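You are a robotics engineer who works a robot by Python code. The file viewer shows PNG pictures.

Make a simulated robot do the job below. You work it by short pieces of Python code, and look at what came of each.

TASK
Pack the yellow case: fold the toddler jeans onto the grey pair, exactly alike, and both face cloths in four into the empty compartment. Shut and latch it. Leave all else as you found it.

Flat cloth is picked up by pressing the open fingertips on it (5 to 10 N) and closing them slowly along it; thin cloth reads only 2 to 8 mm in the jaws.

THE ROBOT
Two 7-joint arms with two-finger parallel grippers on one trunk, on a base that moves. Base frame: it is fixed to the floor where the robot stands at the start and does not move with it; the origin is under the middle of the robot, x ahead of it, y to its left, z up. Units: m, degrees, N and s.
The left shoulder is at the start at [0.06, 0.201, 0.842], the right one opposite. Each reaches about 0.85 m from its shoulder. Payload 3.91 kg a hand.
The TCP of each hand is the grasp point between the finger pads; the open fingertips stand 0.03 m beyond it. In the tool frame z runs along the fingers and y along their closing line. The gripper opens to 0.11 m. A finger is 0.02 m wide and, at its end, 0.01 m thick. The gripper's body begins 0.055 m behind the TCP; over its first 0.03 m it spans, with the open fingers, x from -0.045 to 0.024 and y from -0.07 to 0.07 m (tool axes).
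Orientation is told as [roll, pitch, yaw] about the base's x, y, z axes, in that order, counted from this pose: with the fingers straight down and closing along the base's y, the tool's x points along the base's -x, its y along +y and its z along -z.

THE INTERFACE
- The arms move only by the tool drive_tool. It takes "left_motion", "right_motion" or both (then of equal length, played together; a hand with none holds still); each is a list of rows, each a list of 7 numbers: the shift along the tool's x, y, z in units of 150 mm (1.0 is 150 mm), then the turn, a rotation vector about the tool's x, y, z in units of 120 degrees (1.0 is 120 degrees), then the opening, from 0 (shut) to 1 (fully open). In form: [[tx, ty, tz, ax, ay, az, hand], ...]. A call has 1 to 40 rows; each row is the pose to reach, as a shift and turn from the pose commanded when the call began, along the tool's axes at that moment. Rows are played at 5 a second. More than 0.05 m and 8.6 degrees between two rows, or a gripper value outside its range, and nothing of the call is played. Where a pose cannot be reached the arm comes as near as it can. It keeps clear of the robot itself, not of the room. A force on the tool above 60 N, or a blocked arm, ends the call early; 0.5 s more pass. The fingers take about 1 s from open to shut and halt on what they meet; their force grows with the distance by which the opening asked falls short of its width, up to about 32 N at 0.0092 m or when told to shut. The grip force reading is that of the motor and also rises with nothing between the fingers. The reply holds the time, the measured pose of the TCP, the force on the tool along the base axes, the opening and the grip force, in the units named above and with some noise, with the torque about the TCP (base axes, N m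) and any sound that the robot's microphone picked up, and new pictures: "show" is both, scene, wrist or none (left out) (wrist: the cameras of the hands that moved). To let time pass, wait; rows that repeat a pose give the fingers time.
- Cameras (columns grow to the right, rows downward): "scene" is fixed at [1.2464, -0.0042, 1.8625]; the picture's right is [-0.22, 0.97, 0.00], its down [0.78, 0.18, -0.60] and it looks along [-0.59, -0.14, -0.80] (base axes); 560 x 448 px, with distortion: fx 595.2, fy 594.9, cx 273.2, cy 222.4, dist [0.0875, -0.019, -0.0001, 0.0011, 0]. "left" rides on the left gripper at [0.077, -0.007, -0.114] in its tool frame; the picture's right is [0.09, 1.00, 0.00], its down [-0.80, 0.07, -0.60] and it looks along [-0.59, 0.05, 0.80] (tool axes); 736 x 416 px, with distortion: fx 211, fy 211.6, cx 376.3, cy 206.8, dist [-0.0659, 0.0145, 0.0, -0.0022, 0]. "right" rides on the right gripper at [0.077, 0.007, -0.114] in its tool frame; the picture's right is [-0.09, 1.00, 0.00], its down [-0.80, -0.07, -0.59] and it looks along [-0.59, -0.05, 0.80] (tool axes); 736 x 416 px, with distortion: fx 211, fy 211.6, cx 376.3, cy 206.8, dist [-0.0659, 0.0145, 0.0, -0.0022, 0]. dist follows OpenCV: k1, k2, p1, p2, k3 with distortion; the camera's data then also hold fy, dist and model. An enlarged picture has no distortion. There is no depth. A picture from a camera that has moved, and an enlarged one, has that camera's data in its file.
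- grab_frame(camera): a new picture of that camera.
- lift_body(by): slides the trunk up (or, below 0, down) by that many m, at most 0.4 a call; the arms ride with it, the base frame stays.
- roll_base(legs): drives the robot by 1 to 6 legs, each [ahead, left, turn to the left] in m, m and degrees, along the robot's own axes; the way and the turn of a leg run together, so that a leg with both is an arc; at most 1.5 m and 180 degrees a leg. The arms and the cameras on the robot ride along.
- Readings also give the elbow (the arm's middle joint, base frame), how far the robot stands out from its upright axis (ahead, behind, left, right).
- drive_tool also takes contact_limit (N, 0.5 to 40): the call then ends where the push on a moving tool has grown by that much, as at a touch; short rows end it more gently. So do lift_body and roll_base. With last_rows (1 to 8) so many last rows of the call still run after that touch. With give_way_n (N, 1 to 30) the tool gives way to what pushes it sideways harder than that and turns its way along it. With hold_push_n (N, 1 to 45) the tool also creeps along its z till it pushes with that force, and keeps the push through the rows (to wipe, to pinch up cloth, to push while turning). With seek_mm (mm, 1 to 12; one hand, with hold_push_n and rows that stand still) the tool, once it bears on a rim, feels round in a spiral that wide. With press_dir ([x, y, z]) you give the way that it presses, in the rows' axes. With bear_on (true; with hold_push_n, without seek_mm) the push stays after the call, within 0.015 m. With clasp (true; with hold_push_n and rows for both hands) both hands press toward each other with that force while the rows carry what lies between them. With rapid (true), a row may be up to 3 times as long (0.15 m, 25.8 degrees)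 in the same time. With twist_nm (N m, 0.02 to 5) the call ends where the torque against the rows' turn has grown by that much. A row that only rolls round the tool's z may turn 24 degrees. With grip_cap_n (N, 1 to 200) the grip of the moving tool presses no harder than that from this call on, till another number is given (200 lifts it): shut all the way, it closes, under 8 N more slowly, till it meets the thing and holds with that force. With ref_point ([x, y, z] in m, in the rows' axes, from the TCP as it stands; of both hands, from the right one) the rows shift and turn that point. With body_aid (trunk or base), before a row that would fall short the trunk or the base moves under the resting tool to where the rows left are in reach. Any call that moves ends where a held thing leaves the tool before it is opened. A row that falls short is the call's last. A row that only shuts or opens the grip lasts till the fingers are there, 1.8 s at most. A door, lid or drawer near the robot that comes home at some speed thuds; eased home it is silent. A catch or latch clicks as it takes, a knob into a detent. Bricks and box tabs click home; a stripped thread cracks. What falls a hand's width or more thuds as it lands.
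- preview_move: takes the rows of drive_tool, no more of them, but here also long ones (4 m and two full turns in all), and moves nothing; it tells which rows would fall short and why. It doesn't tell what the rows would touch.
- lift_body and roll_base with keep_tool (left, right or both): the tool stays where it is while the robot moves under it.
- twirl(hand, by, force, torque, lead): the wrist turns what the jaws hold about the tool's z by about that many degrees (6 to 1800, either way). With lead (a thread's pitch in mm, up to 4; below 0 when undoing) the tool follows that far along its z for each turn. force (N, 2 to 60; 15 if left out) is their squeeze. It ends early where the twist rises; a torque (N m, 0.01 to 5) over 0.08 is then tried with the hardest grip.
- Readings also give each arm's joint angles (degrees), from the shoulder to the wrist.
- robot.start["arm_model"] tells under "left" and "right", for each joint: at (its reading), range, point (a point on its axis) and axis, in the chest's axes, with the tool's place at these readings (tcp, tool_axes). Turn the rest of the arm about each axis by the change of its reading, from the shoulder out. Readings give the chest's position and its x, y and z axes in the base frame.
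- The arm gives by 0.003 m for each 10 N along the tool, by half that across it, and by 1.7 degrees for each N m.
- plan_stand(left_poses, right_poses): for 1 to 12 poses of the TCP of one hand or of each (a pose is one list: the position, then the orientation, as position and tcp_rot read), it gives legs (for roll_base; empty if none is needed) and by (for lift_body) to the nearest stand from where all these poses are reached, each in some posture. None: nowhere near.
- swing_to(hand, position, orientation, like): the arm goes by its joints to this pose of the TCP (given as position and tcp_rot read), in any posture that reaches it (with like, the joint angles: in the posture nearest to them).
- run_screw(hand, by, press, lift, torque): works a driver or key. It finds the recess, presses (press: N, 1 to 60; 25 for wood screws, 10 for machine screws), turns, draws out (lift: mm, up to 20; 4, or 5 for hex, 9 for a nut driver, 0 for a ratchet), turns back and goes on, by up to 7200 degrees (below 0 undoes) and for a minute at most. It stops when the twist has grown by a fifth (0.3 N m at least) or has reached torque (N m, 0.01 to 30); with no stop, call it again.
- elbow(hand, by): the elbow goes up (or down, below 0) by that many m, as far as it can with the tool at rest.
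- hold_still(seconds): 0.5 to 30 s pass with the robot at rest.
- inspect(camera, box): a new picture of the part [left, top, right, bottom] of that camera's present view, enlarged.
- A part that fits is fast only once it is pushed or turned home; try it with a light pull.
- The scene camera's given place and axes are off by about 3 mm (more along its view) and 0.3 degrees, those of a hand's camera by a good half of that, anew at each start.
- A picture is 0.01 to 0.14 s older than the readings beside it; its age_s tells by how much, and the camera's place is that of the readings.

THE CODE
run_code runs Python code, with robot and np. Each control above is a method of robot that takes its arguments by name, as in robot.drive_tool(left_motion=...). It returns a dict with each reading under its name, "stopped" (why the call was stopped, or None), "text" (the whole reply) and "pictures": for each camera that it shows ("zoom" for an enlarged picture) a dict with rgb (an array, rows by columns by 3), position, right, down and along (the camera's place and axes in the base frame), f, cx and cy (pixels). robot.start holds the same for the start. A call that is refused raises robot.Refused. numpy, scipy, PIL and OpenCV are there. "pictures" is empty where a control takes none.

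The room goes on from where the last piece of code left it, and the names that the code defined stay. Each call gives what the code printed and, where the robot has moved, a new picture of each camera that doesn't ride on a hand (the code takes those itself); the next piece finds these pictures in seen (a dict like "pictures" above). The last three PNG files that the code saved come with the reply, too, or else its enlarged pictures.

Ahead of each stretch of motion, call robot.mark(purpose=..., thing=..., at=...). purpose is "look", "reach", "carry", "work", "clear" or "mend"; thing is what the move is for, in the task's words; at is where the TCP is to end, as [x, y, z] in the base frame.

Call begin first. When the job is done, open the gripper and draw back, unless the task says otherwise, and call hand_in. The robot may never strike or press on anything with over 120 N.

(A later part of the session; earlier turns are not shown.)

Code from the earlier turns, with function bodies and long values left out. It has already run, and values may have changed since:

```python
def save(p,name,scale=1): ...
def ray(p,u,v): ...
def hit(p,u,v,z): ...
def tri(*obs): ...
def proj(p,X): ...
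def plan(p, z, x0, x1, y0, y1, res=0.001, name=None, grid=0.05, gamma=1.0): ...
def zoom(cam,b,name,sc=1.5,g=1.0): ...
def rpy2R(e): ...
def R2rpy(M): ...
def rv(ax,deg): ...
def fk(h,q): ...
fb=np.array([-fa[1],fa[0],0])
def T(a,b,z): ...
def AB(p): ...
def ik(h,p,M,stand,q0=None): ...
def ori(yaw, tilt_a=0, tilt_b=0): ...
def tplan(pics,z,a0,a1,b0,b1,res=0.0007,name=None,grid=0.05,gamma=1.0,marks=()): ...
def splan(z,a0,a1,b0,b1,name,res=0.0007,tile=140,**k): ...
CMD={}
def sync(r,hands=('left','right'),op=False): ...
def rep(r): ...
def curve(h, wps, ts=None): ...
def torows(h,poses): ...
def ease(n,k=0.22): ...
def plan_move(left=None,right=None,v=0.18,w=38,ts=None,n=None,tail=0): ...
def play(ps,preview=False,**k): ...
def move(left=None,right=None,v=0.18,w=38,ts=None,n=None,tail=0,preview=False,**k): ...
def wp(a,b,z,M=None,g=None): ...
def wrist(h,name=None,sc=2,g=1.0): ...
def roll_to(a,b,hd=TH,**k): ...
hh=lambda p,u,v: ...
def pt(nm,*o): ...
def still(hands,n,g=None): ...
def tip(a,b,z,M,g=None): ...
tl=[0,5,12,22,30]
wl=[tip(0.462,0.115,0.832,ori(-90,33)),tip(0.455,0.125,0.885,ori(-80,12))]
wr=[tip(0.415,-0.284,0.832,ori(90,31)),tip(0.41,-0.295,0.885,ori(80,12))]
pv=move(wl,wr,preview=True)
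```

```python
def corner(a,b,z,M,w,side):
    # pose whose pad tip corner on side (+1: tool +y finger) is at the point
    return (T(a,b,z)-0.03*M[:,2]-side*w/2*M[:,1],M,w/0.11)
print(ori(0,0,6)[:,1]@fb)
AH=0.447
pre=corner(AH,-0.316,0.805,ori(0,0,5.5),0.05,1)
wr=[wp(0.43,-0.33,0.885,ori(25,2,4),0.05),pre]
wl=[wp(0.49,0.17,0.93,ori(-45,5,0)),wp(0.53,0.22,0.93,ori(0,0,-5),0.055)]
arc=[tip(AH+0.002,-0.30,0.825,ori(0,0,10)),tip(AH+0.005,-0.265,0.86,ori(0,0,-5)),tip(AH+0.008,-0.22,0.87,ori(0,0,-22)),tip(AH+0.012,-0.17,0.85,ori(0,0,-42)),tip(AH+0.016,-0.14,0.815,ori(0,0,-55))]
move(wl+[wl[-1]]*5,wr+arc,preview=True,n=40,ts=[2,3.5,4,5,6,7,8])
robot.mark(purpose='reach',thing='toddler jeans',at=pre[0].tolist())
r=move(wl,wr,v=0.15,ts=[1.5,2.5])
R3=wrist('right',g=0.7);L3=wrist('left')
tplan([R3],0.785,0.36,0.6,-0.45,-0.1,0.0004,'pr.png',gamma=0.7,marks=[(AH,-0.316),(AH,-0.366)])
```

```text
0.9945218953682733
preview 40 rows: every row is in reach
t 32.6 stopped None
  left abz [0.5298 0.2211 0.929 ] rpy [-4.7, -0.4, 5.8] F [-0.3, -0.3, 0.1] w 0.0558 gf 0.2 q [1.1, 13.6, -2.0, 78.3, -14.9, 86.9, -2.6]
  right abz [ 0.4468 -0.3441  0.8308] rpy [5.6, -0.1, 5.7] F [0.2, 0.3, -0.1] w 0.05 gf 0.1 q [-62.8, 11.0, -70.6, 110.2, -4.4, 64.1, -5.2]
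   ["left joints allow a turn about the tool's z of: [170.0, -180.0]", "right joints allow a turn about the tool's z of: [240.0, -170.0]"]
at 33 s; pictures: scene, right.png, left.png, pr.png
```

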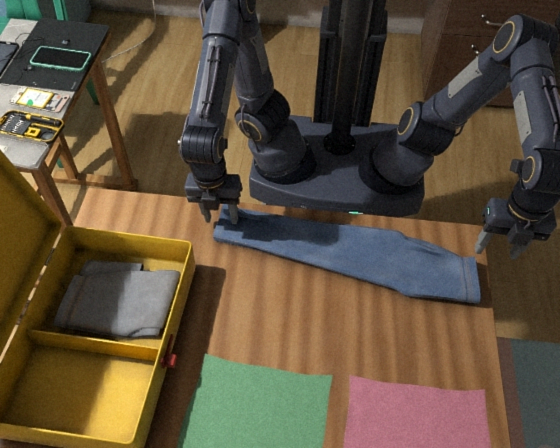

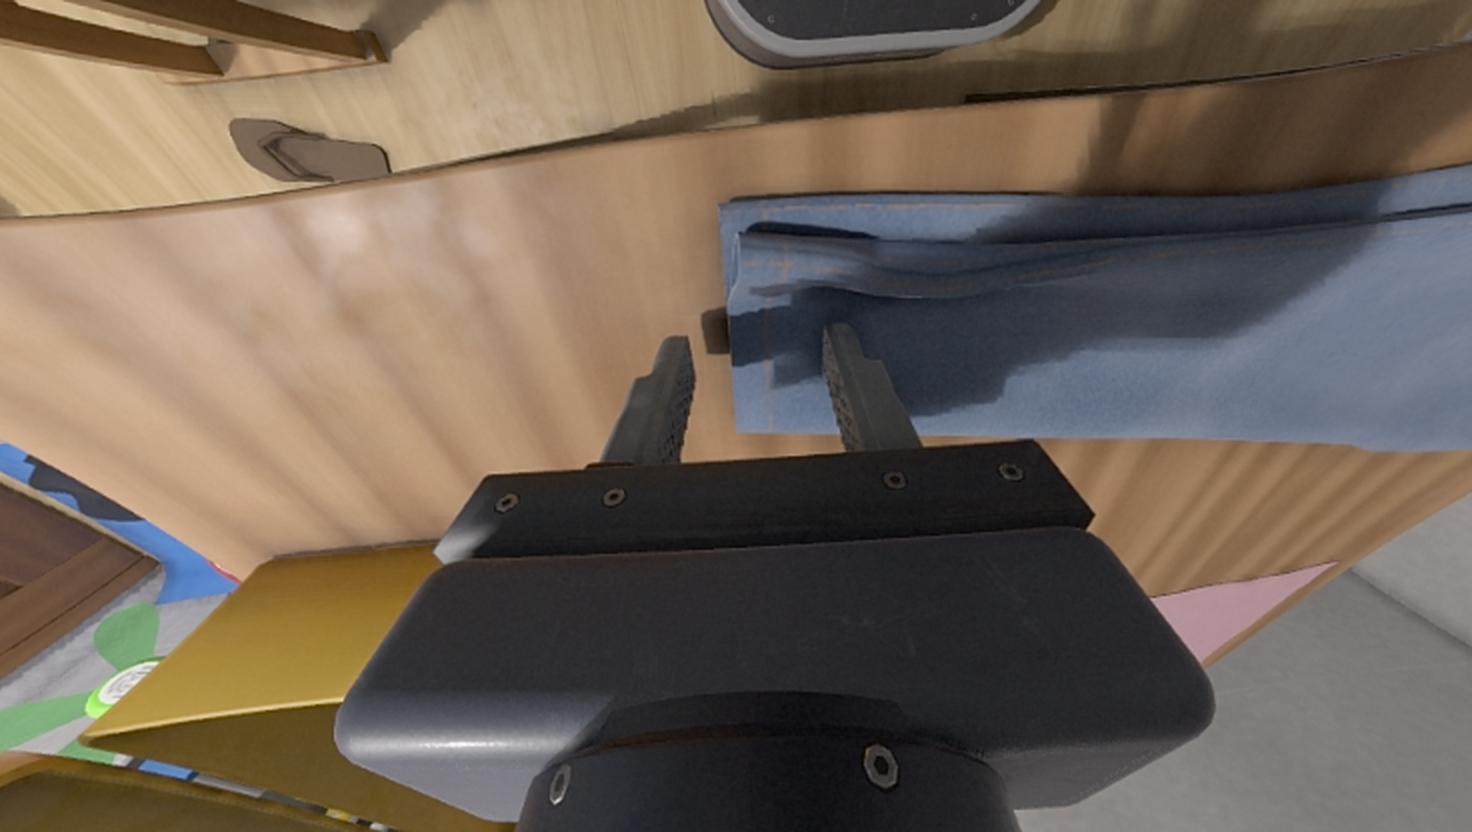

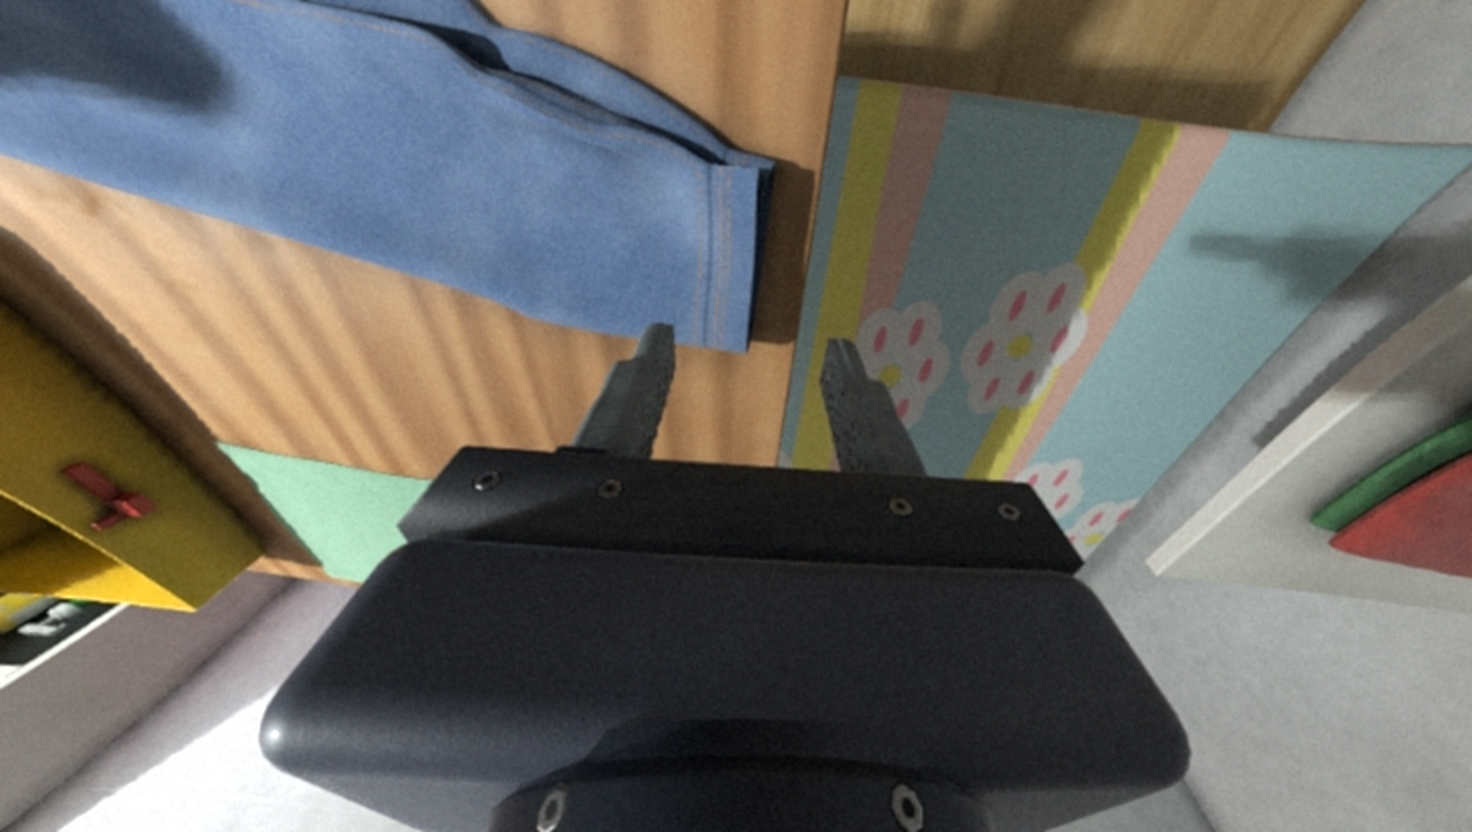

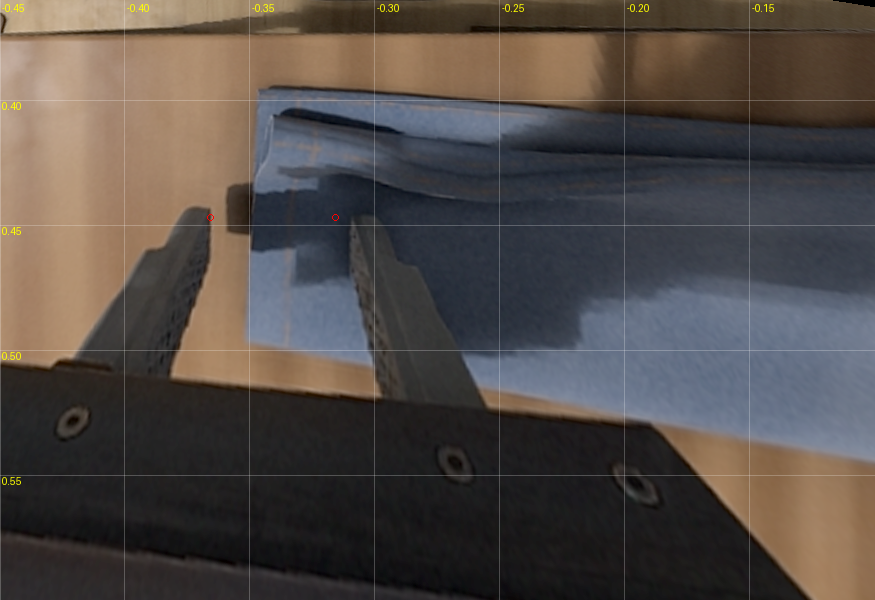

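```python
tplan([L3],0.795,0.38,0.62,-0.1,0.26,0.0004,'pl.png')
def pinch(h,M_of_t,side,w0,t0,t1,push=7,cap=16,w1=0.014,n=10):
    # keeps the inner finger's pad corner where it is while the jaws shut
    p,M,_=CMD[h];c=p+0.03*M[:,2]+side*w0/2*M[:,1]
    rows=[]
    for s in np.linspace(0,1,n+1)[1:]:
        w=w0+(w1-w0)*s
        t=np.degrees(np.arcsin(np.sin(np.radians(t0))*(w0+0.01)/(w+0.01))) if t1 is None else t0+(t1-t0)*s
        Mi=M_of_t(t)
        rows.append((c-0.03*Mi[:,2]-side*w/2*Mi[:,1],Mi,w/0.11))
    rows+=[(rows[-1][0],rows[-1][1],0.0)]*3
    return rows
AH=0.452
move(right=[corner(AH,-0.308,0.796,ori(0,0,5.5),0.05,1)],v=0.06)
r=play(still(['right'],7),hold_push_n=6)
p,M,_=CMD['right'];print('inner corner',AB(p+0.03*M[:,2]+0.025*M[:,1]),'outer',AB(p+0.03*M[:,2]-0.035*M[:,1]),r['right_wrist_torque'])
R3=wrist('right',g=0.7)
```

```text
t 33.4 stopped None
  left abz [0.53   0.2212 0.9289] rpy [-4.7, -0.4, 5.8] F [-0.1, -0.1, 0.2] w 0.0558 gf 0.0 q [1.1, 13.6, -2.0, 78.2, -14.9, 86.9, -2.6]
  right abz [ 0.452  -0.3361  0.8218] rpy [5.5, -0.1, 5.7] F [0.3, 0.1, -0.3] w 0.05 gf 0.1 q [-60.3, 13.9, -68.6, 110.6, -1.6, 62.2, -6.7]
   ["right joints allow a turn about the tool's z of: [240.0, -170.0]"]
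t 35.0 stopped None
  left abz [0.5299 0.2213 0.9288] rpy [-4.7, -0.4, 5.8] F [-0.3, -0.3, 0.3] w 0.0558 gf 0.1 q [1.1, 13.7, -2.0, 78.2, -14.9, 86.9, -2.6]
  right abz [ 0.4518 -0.3352  0.8131] rpy [5.4, -0.1, 5.7] F [-0.8, 0.2, 7.5] w 0.0496 gf 0.0 q [-58.7, 15.0, -67.8, 111.6, -0.6, 60.4, -7.7]
   ["right joints allow a turn about the tool's z of: [240.0, -170.0]"]
inner corner [ 0.452  -0.3075  0.7856] outer [ 0.4518 -0.3672  0.7799] [-0.21, 0.07, -0.01]
at 35 s; pictures: scene, pl.png, right.png
```

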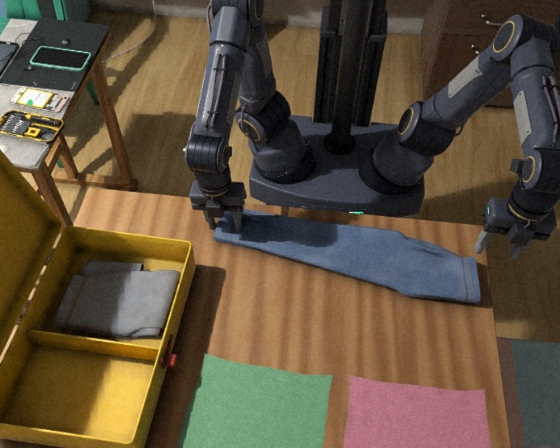

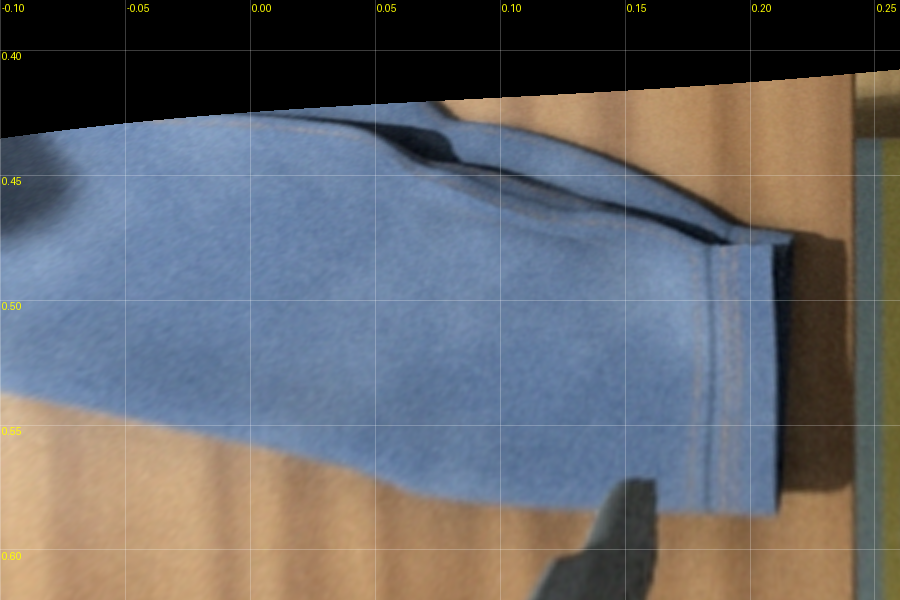

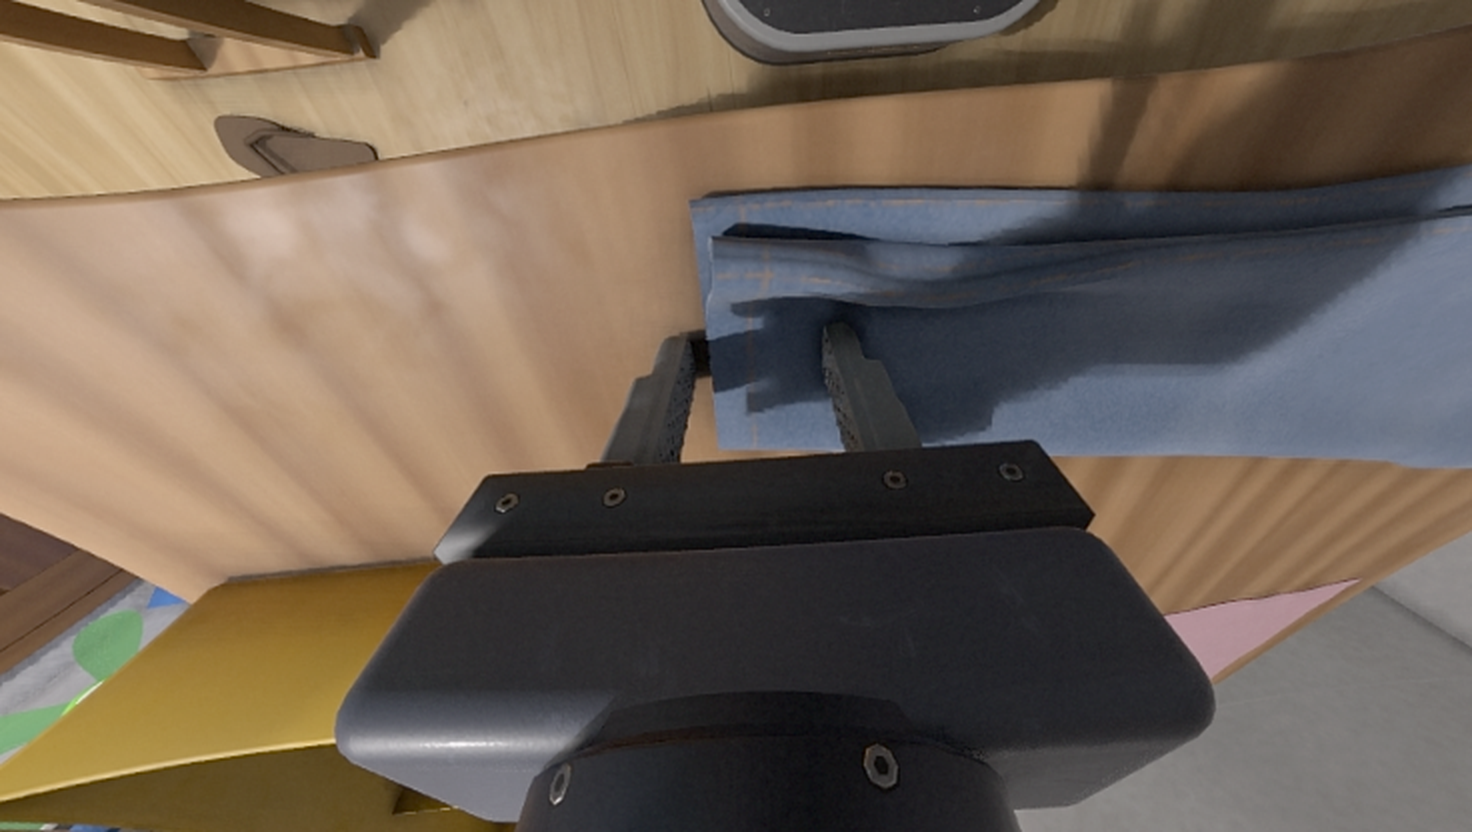

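```python
rows=pinch('right',lambda t:ori(0,0,t),1,0.05,4.4,None)
rows=[(p-np.array([0,0,0.0008]),M,g) for p,M,g in rows]
r=play({'right':rows},hold_push_n=7,grip_cap_n=16)
R3=wrist('right',g=0.7)
zoom('right',[300,80,480,230],'rz',1.5,0.6)
zoom('scene',[180,180,280,260],'sz',1.5,0.6)
```

```text
t 38.6 stopped None
  left abz [0.53   0.2212 0.9289] rpy [-4.7, -0.4, 5.8] F [-0.1, -0.5, 0.2] w 0.0558 gf 0.1 q [1.0, 13.7, -2.0, 78.2, -14.9, 87.0, -2.5]
  right abz [ 0.4528 -0.3186  0.8147] rpy [11.3, 0.0, 5.9] F [1.3, 4.0, 9.7] w 0.0082 gf 15.3 q [-55.4, 14.2, -64.7, 111.2, 4.8, 61.4, -10.7]
   ["right joints allow a turn about the tool's z of: [240.0, -170.0]"]
at 39 s; pictures: scene, right.png, rz.png, sz.png
```

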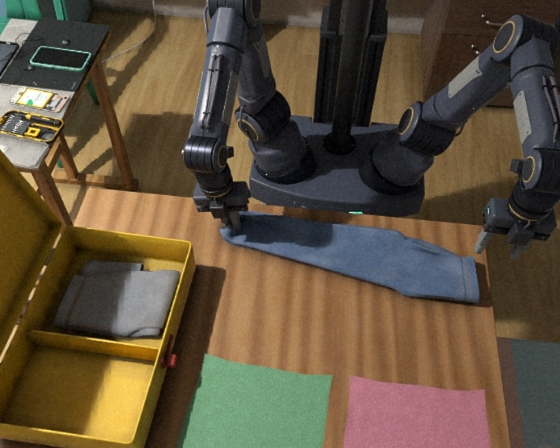

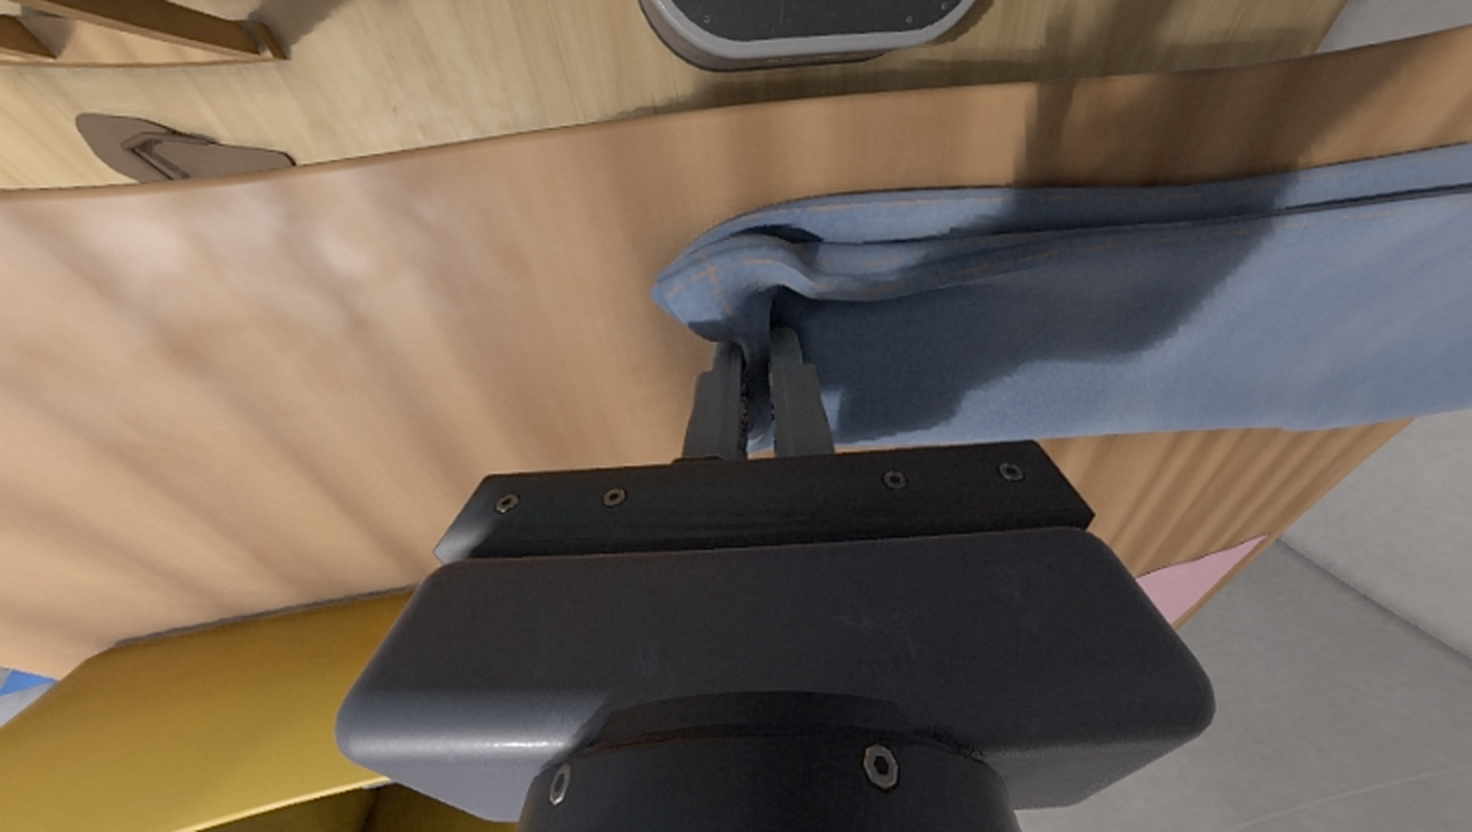

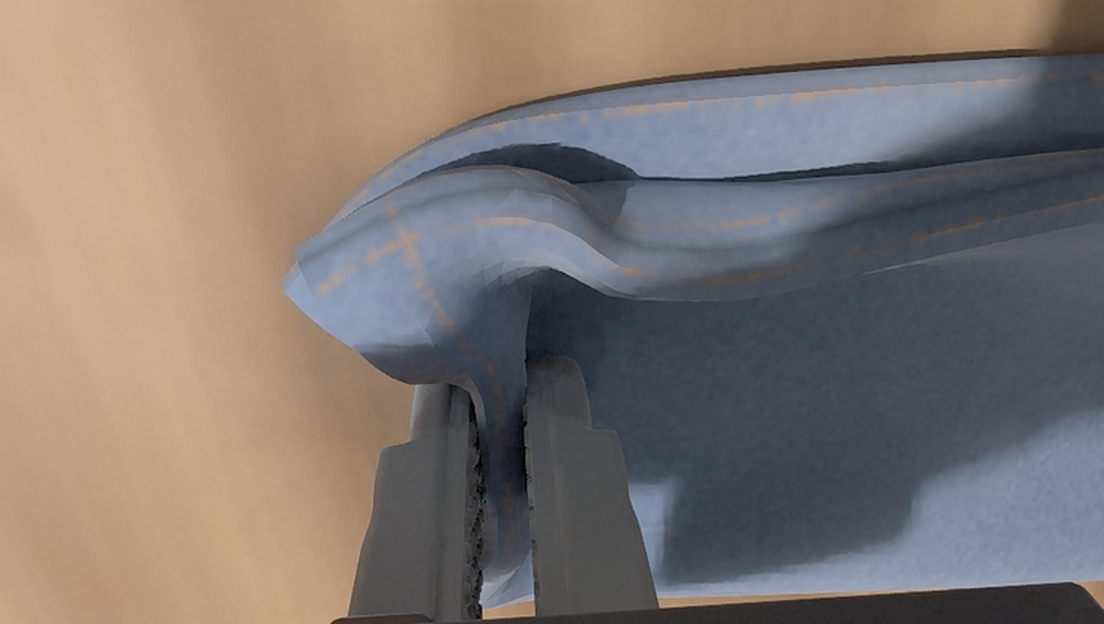

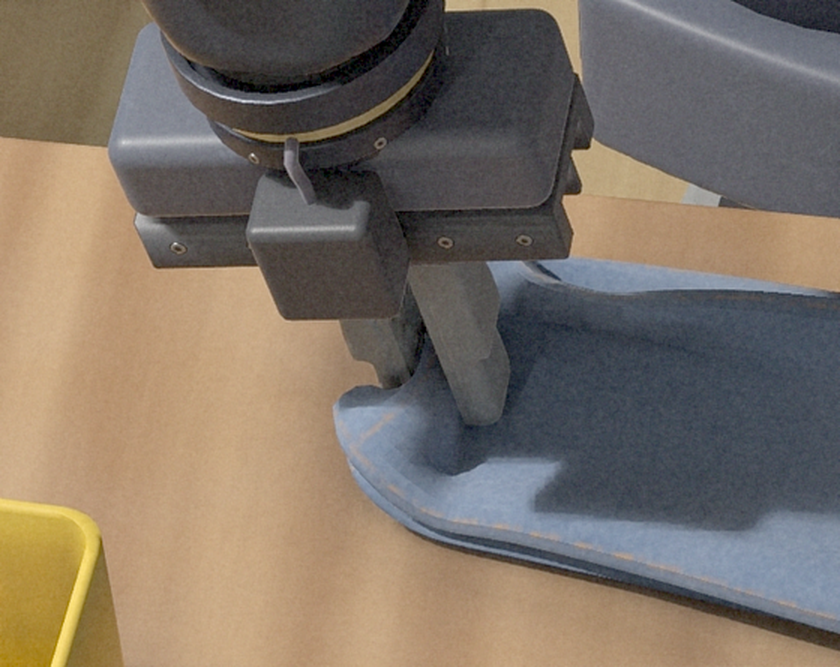

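```python
CMD['right']=(CMD['right'][0]-np.array([0,0,0.002]),CMD['right'][1],0.0)
arc=[tip(0.453,-0.298,0.825,ori(0,0,10)),tip(0.455,-0.262,0.858,ori(0,0,-3)),tip(0.457,-0.217,0.868,ori(0,0,-19)),tip(0.46,-0.168,0.852,ori(0,0,-36)),tip(0.462,-0.135,0.815,ori(0,0,-48))]
robot.mark(purpose='work',thing='toddler jeans',at=arc[-1][0].tolist())
r=move(right=arc,v=0.16,w=30,ts=[1,2,3,4,5])
R3=wrist('right',g=0.7);L3=wrist('left')
pics1=splan(0.787,0.35,0.7,-0.45,0.27,'plan.png',res=0.0006)
```

```text
t 42.6 stopped None
  left abz [0.5301 0.2214 0.9289] rpy [-4.7, -0.4, 5.8] F [0.1, -0.3, -0.1] w 0.0558 gf 0.1 q [1.0, 13.7, -2.0, 78.3, -14.9, 86.9, -2.4]
  right abz [ 0.4607 -0.1131  0.8327] rpy [-48.2, -0.2, 6.1] F [-1.8, -1.3, 0.1] w 0.0068 gf 14.3 q [-78.9, 61.8, -53.1, 85.2, -11.1, 89.8, 31.8]
   ["right joints allow a turn about the tool's z of: [130.0, -240.0]"]
at 43 s; pictures: scene, right.png, left.png, plan.png
```

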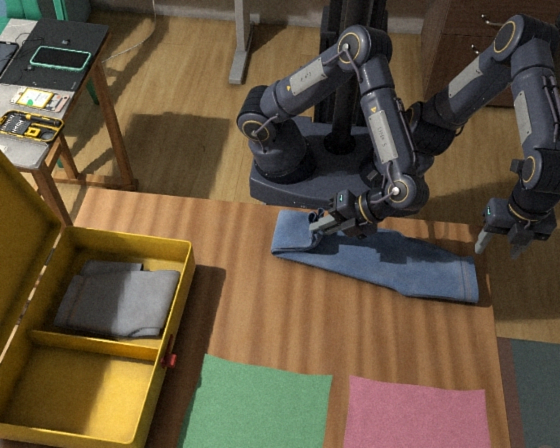

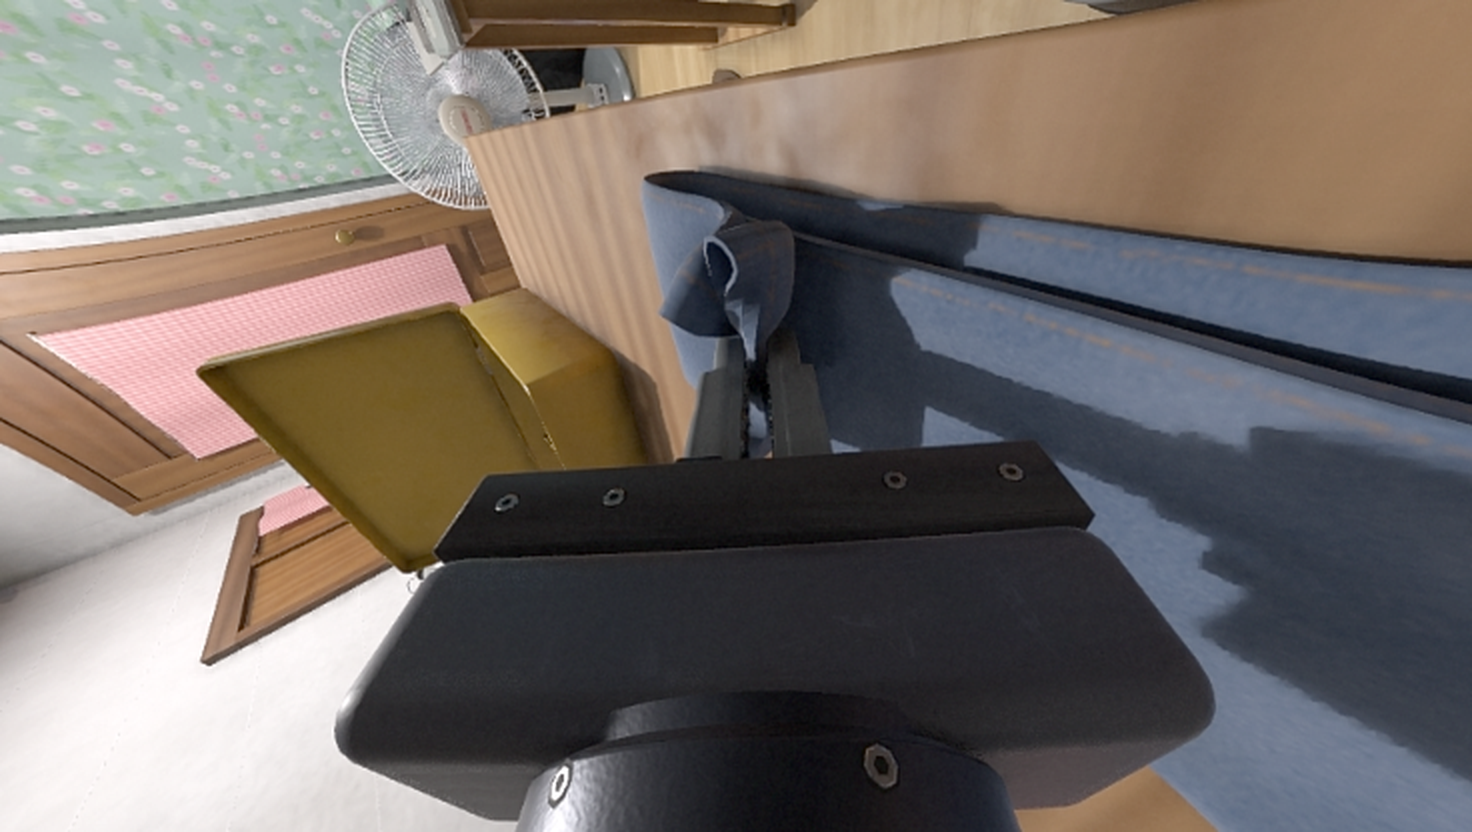

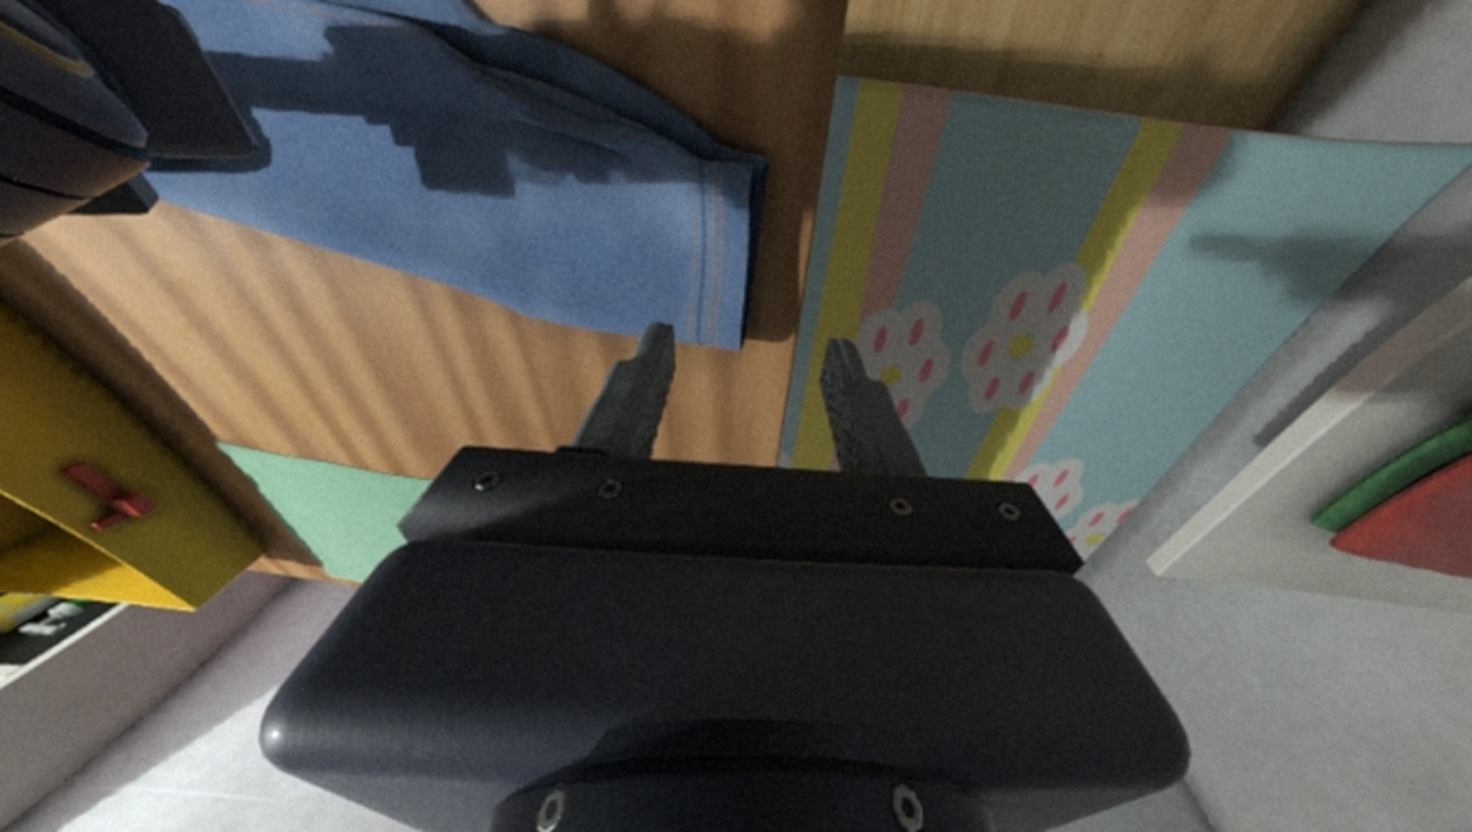

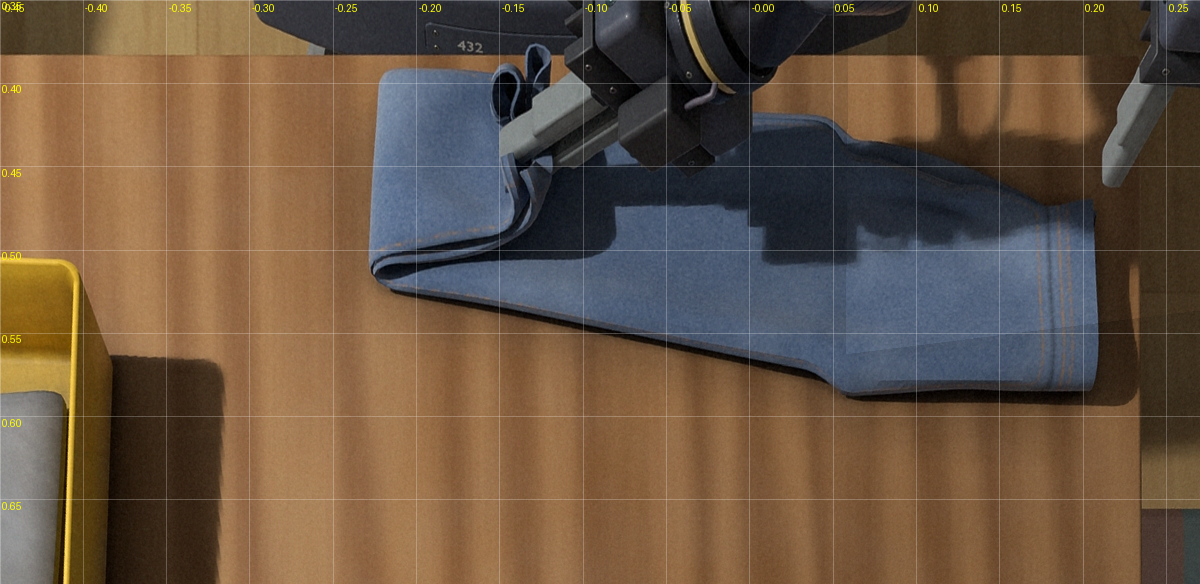

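```python
robot.mark(purpose='clear',thing='toddler jeans',at=T(0.462,-0.07,0.84).tolist())
p,M,_=CMD['right'];c=AB(p+0.03*M[:,2]+0.0034*M[:,1]);print(c)
r=move(right=[corner(c[0],c[1]+0.003,c[2]-0.004,ori(0,0,-44),0.04,1)],n=5,tail=1)
R3=wrist('right',g=0.7)
zoom('scene',[255,180,375,276],'sz',1.5,0.6)
```

```text
[ 0.462  -0.1327  0.8125]
t 44.1 stopped None
  left abz [0.5302 0.2214 0.9289] rpy [-4.7, -0.4, 5.8] F [0.2, -0.6, 0.0] w 0.0558 gf 0.0 q [1.0, 13.7, -2.0, 78.2, -14.9, 87.0, -2.5]
  right abz [ 0.461  -0.1232  0.8419] rpy [-44.3, 0.1, 6.1] F [-1.5, -1.0, 0.2] w 0.0398 gf 0.5 q [-79.2, 58.3, -54.6, 87.0, -10.2, 88.2, 29.9]
   ["right joints allow a turn about the tool's z of: [150.0, -240.0]"]
at 44 s; pictures: scene, right.png, sz.png
```

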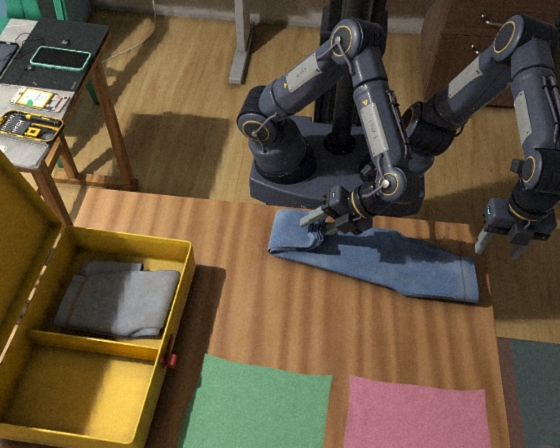

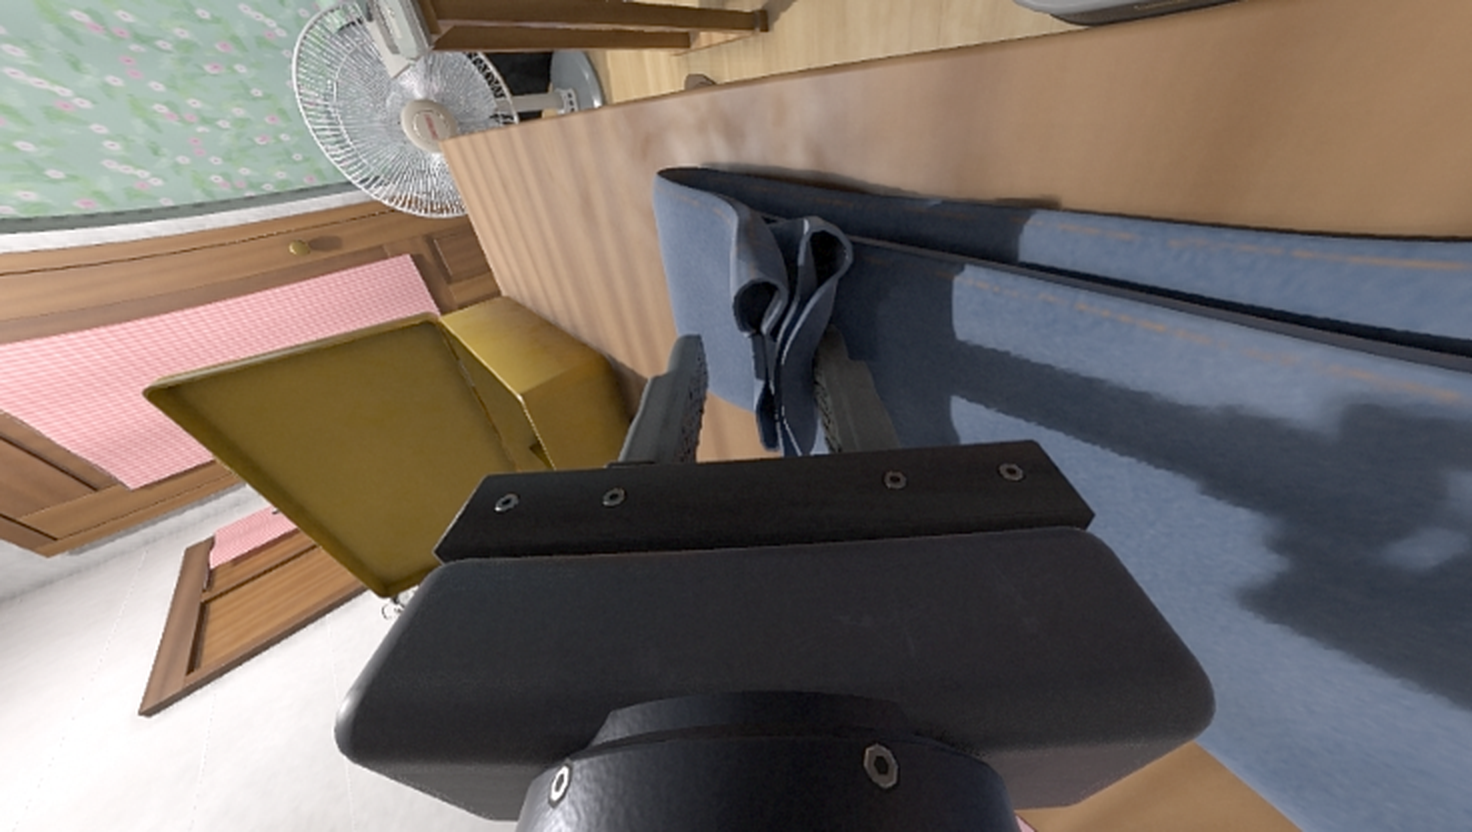

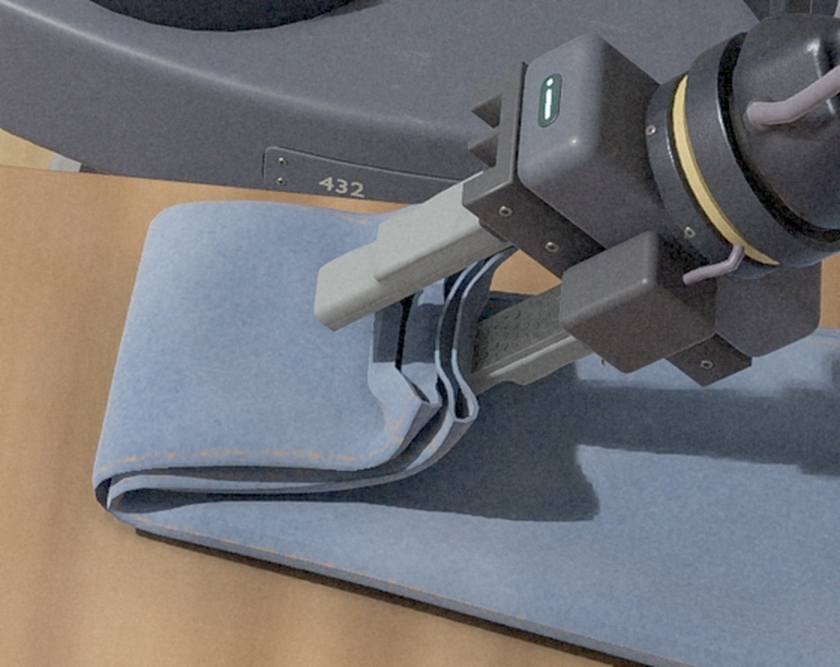

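```python
robot.mark(purpose='work',thing='toddler jeans',at=T(0.462,-0.08,0.828).tolist())
wr=[corner(0.462,-0.152,0.818,ori(0,0,-18),0.052,-1),corner(0.462,-0.138,0.801,ori(0,0,-2),0.062,-1),corner(0.462,-0.108,0.796,ori(0,0,6),0.062,-1)]
r=move(right=wr,v=0.16,w=32,ts=[1.2,2.2,3.2])
R3=wrist('right',g=0.7)
zoom('scene',[255,180,375,276],'sz',1.5,0.6)
```

```text
t 47.2 stopped None
  left abz [0.53   0.2212 0.9289] rpy [-4.7, -0.4, 5.8] F [0.0, -0.4, 0.1] w 0.0558 gf 0.0 q [1.0, 13.7, -2.0, 78.3, -14.9, 86.9, -2.5]
  right abz [ 0.461  -0.0815  0.8269] rpy [5.5, -0.2, 6.0] F [0.0, -0.8, 1.3] w 0.0619 gf 0.5 q [-70.7, 35.0, -47.0, 99.6, 13.5, 62.5, 20.7]
   ["right joints allow a turn about the tool's z of: [190.0, -220.0]"]
at 47 s; pictures: scene, right.png, sz.png
```

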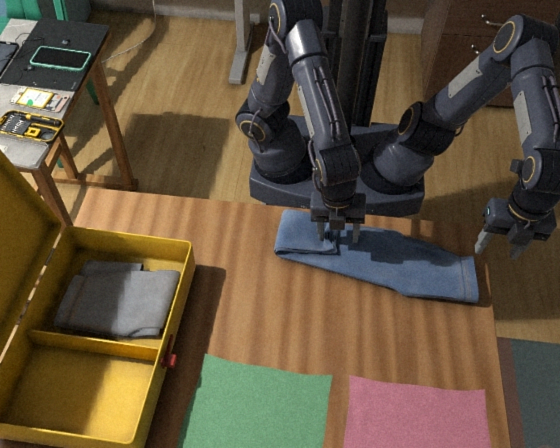

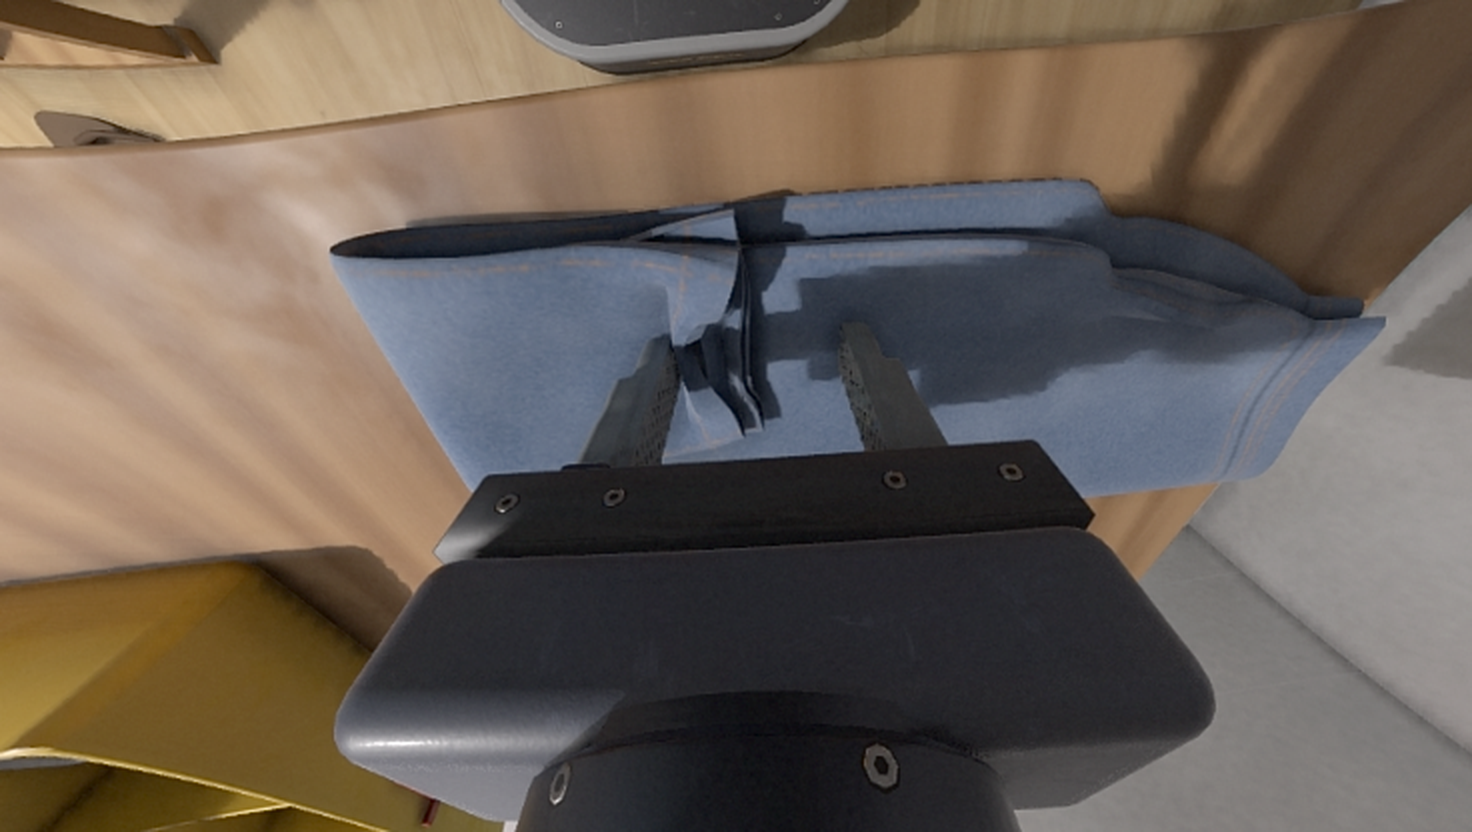

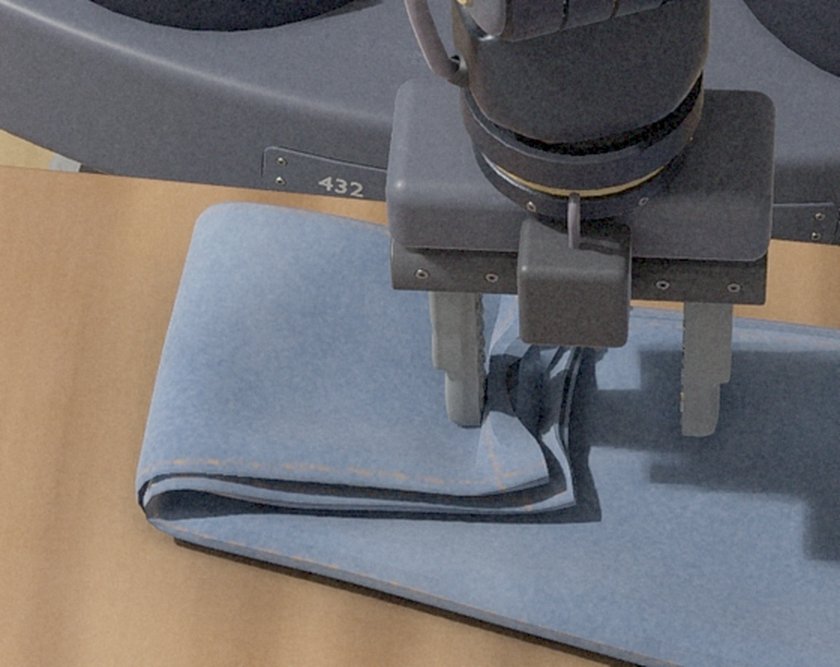

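```python
pics1=splan(0.795,0.35,0.65,-0.3,0.27,'plan.png',res=0.0005)
tplan([R3],0.795,0.36,0.6,-0.28,0.1,0.0004,'pr.png',gamma=0.7)
zoom('right',[300,80,420,230],'rz',1.5,0.6)
```

```text
at 47 s; pictures: plan.png, pr.png, rz.png
```

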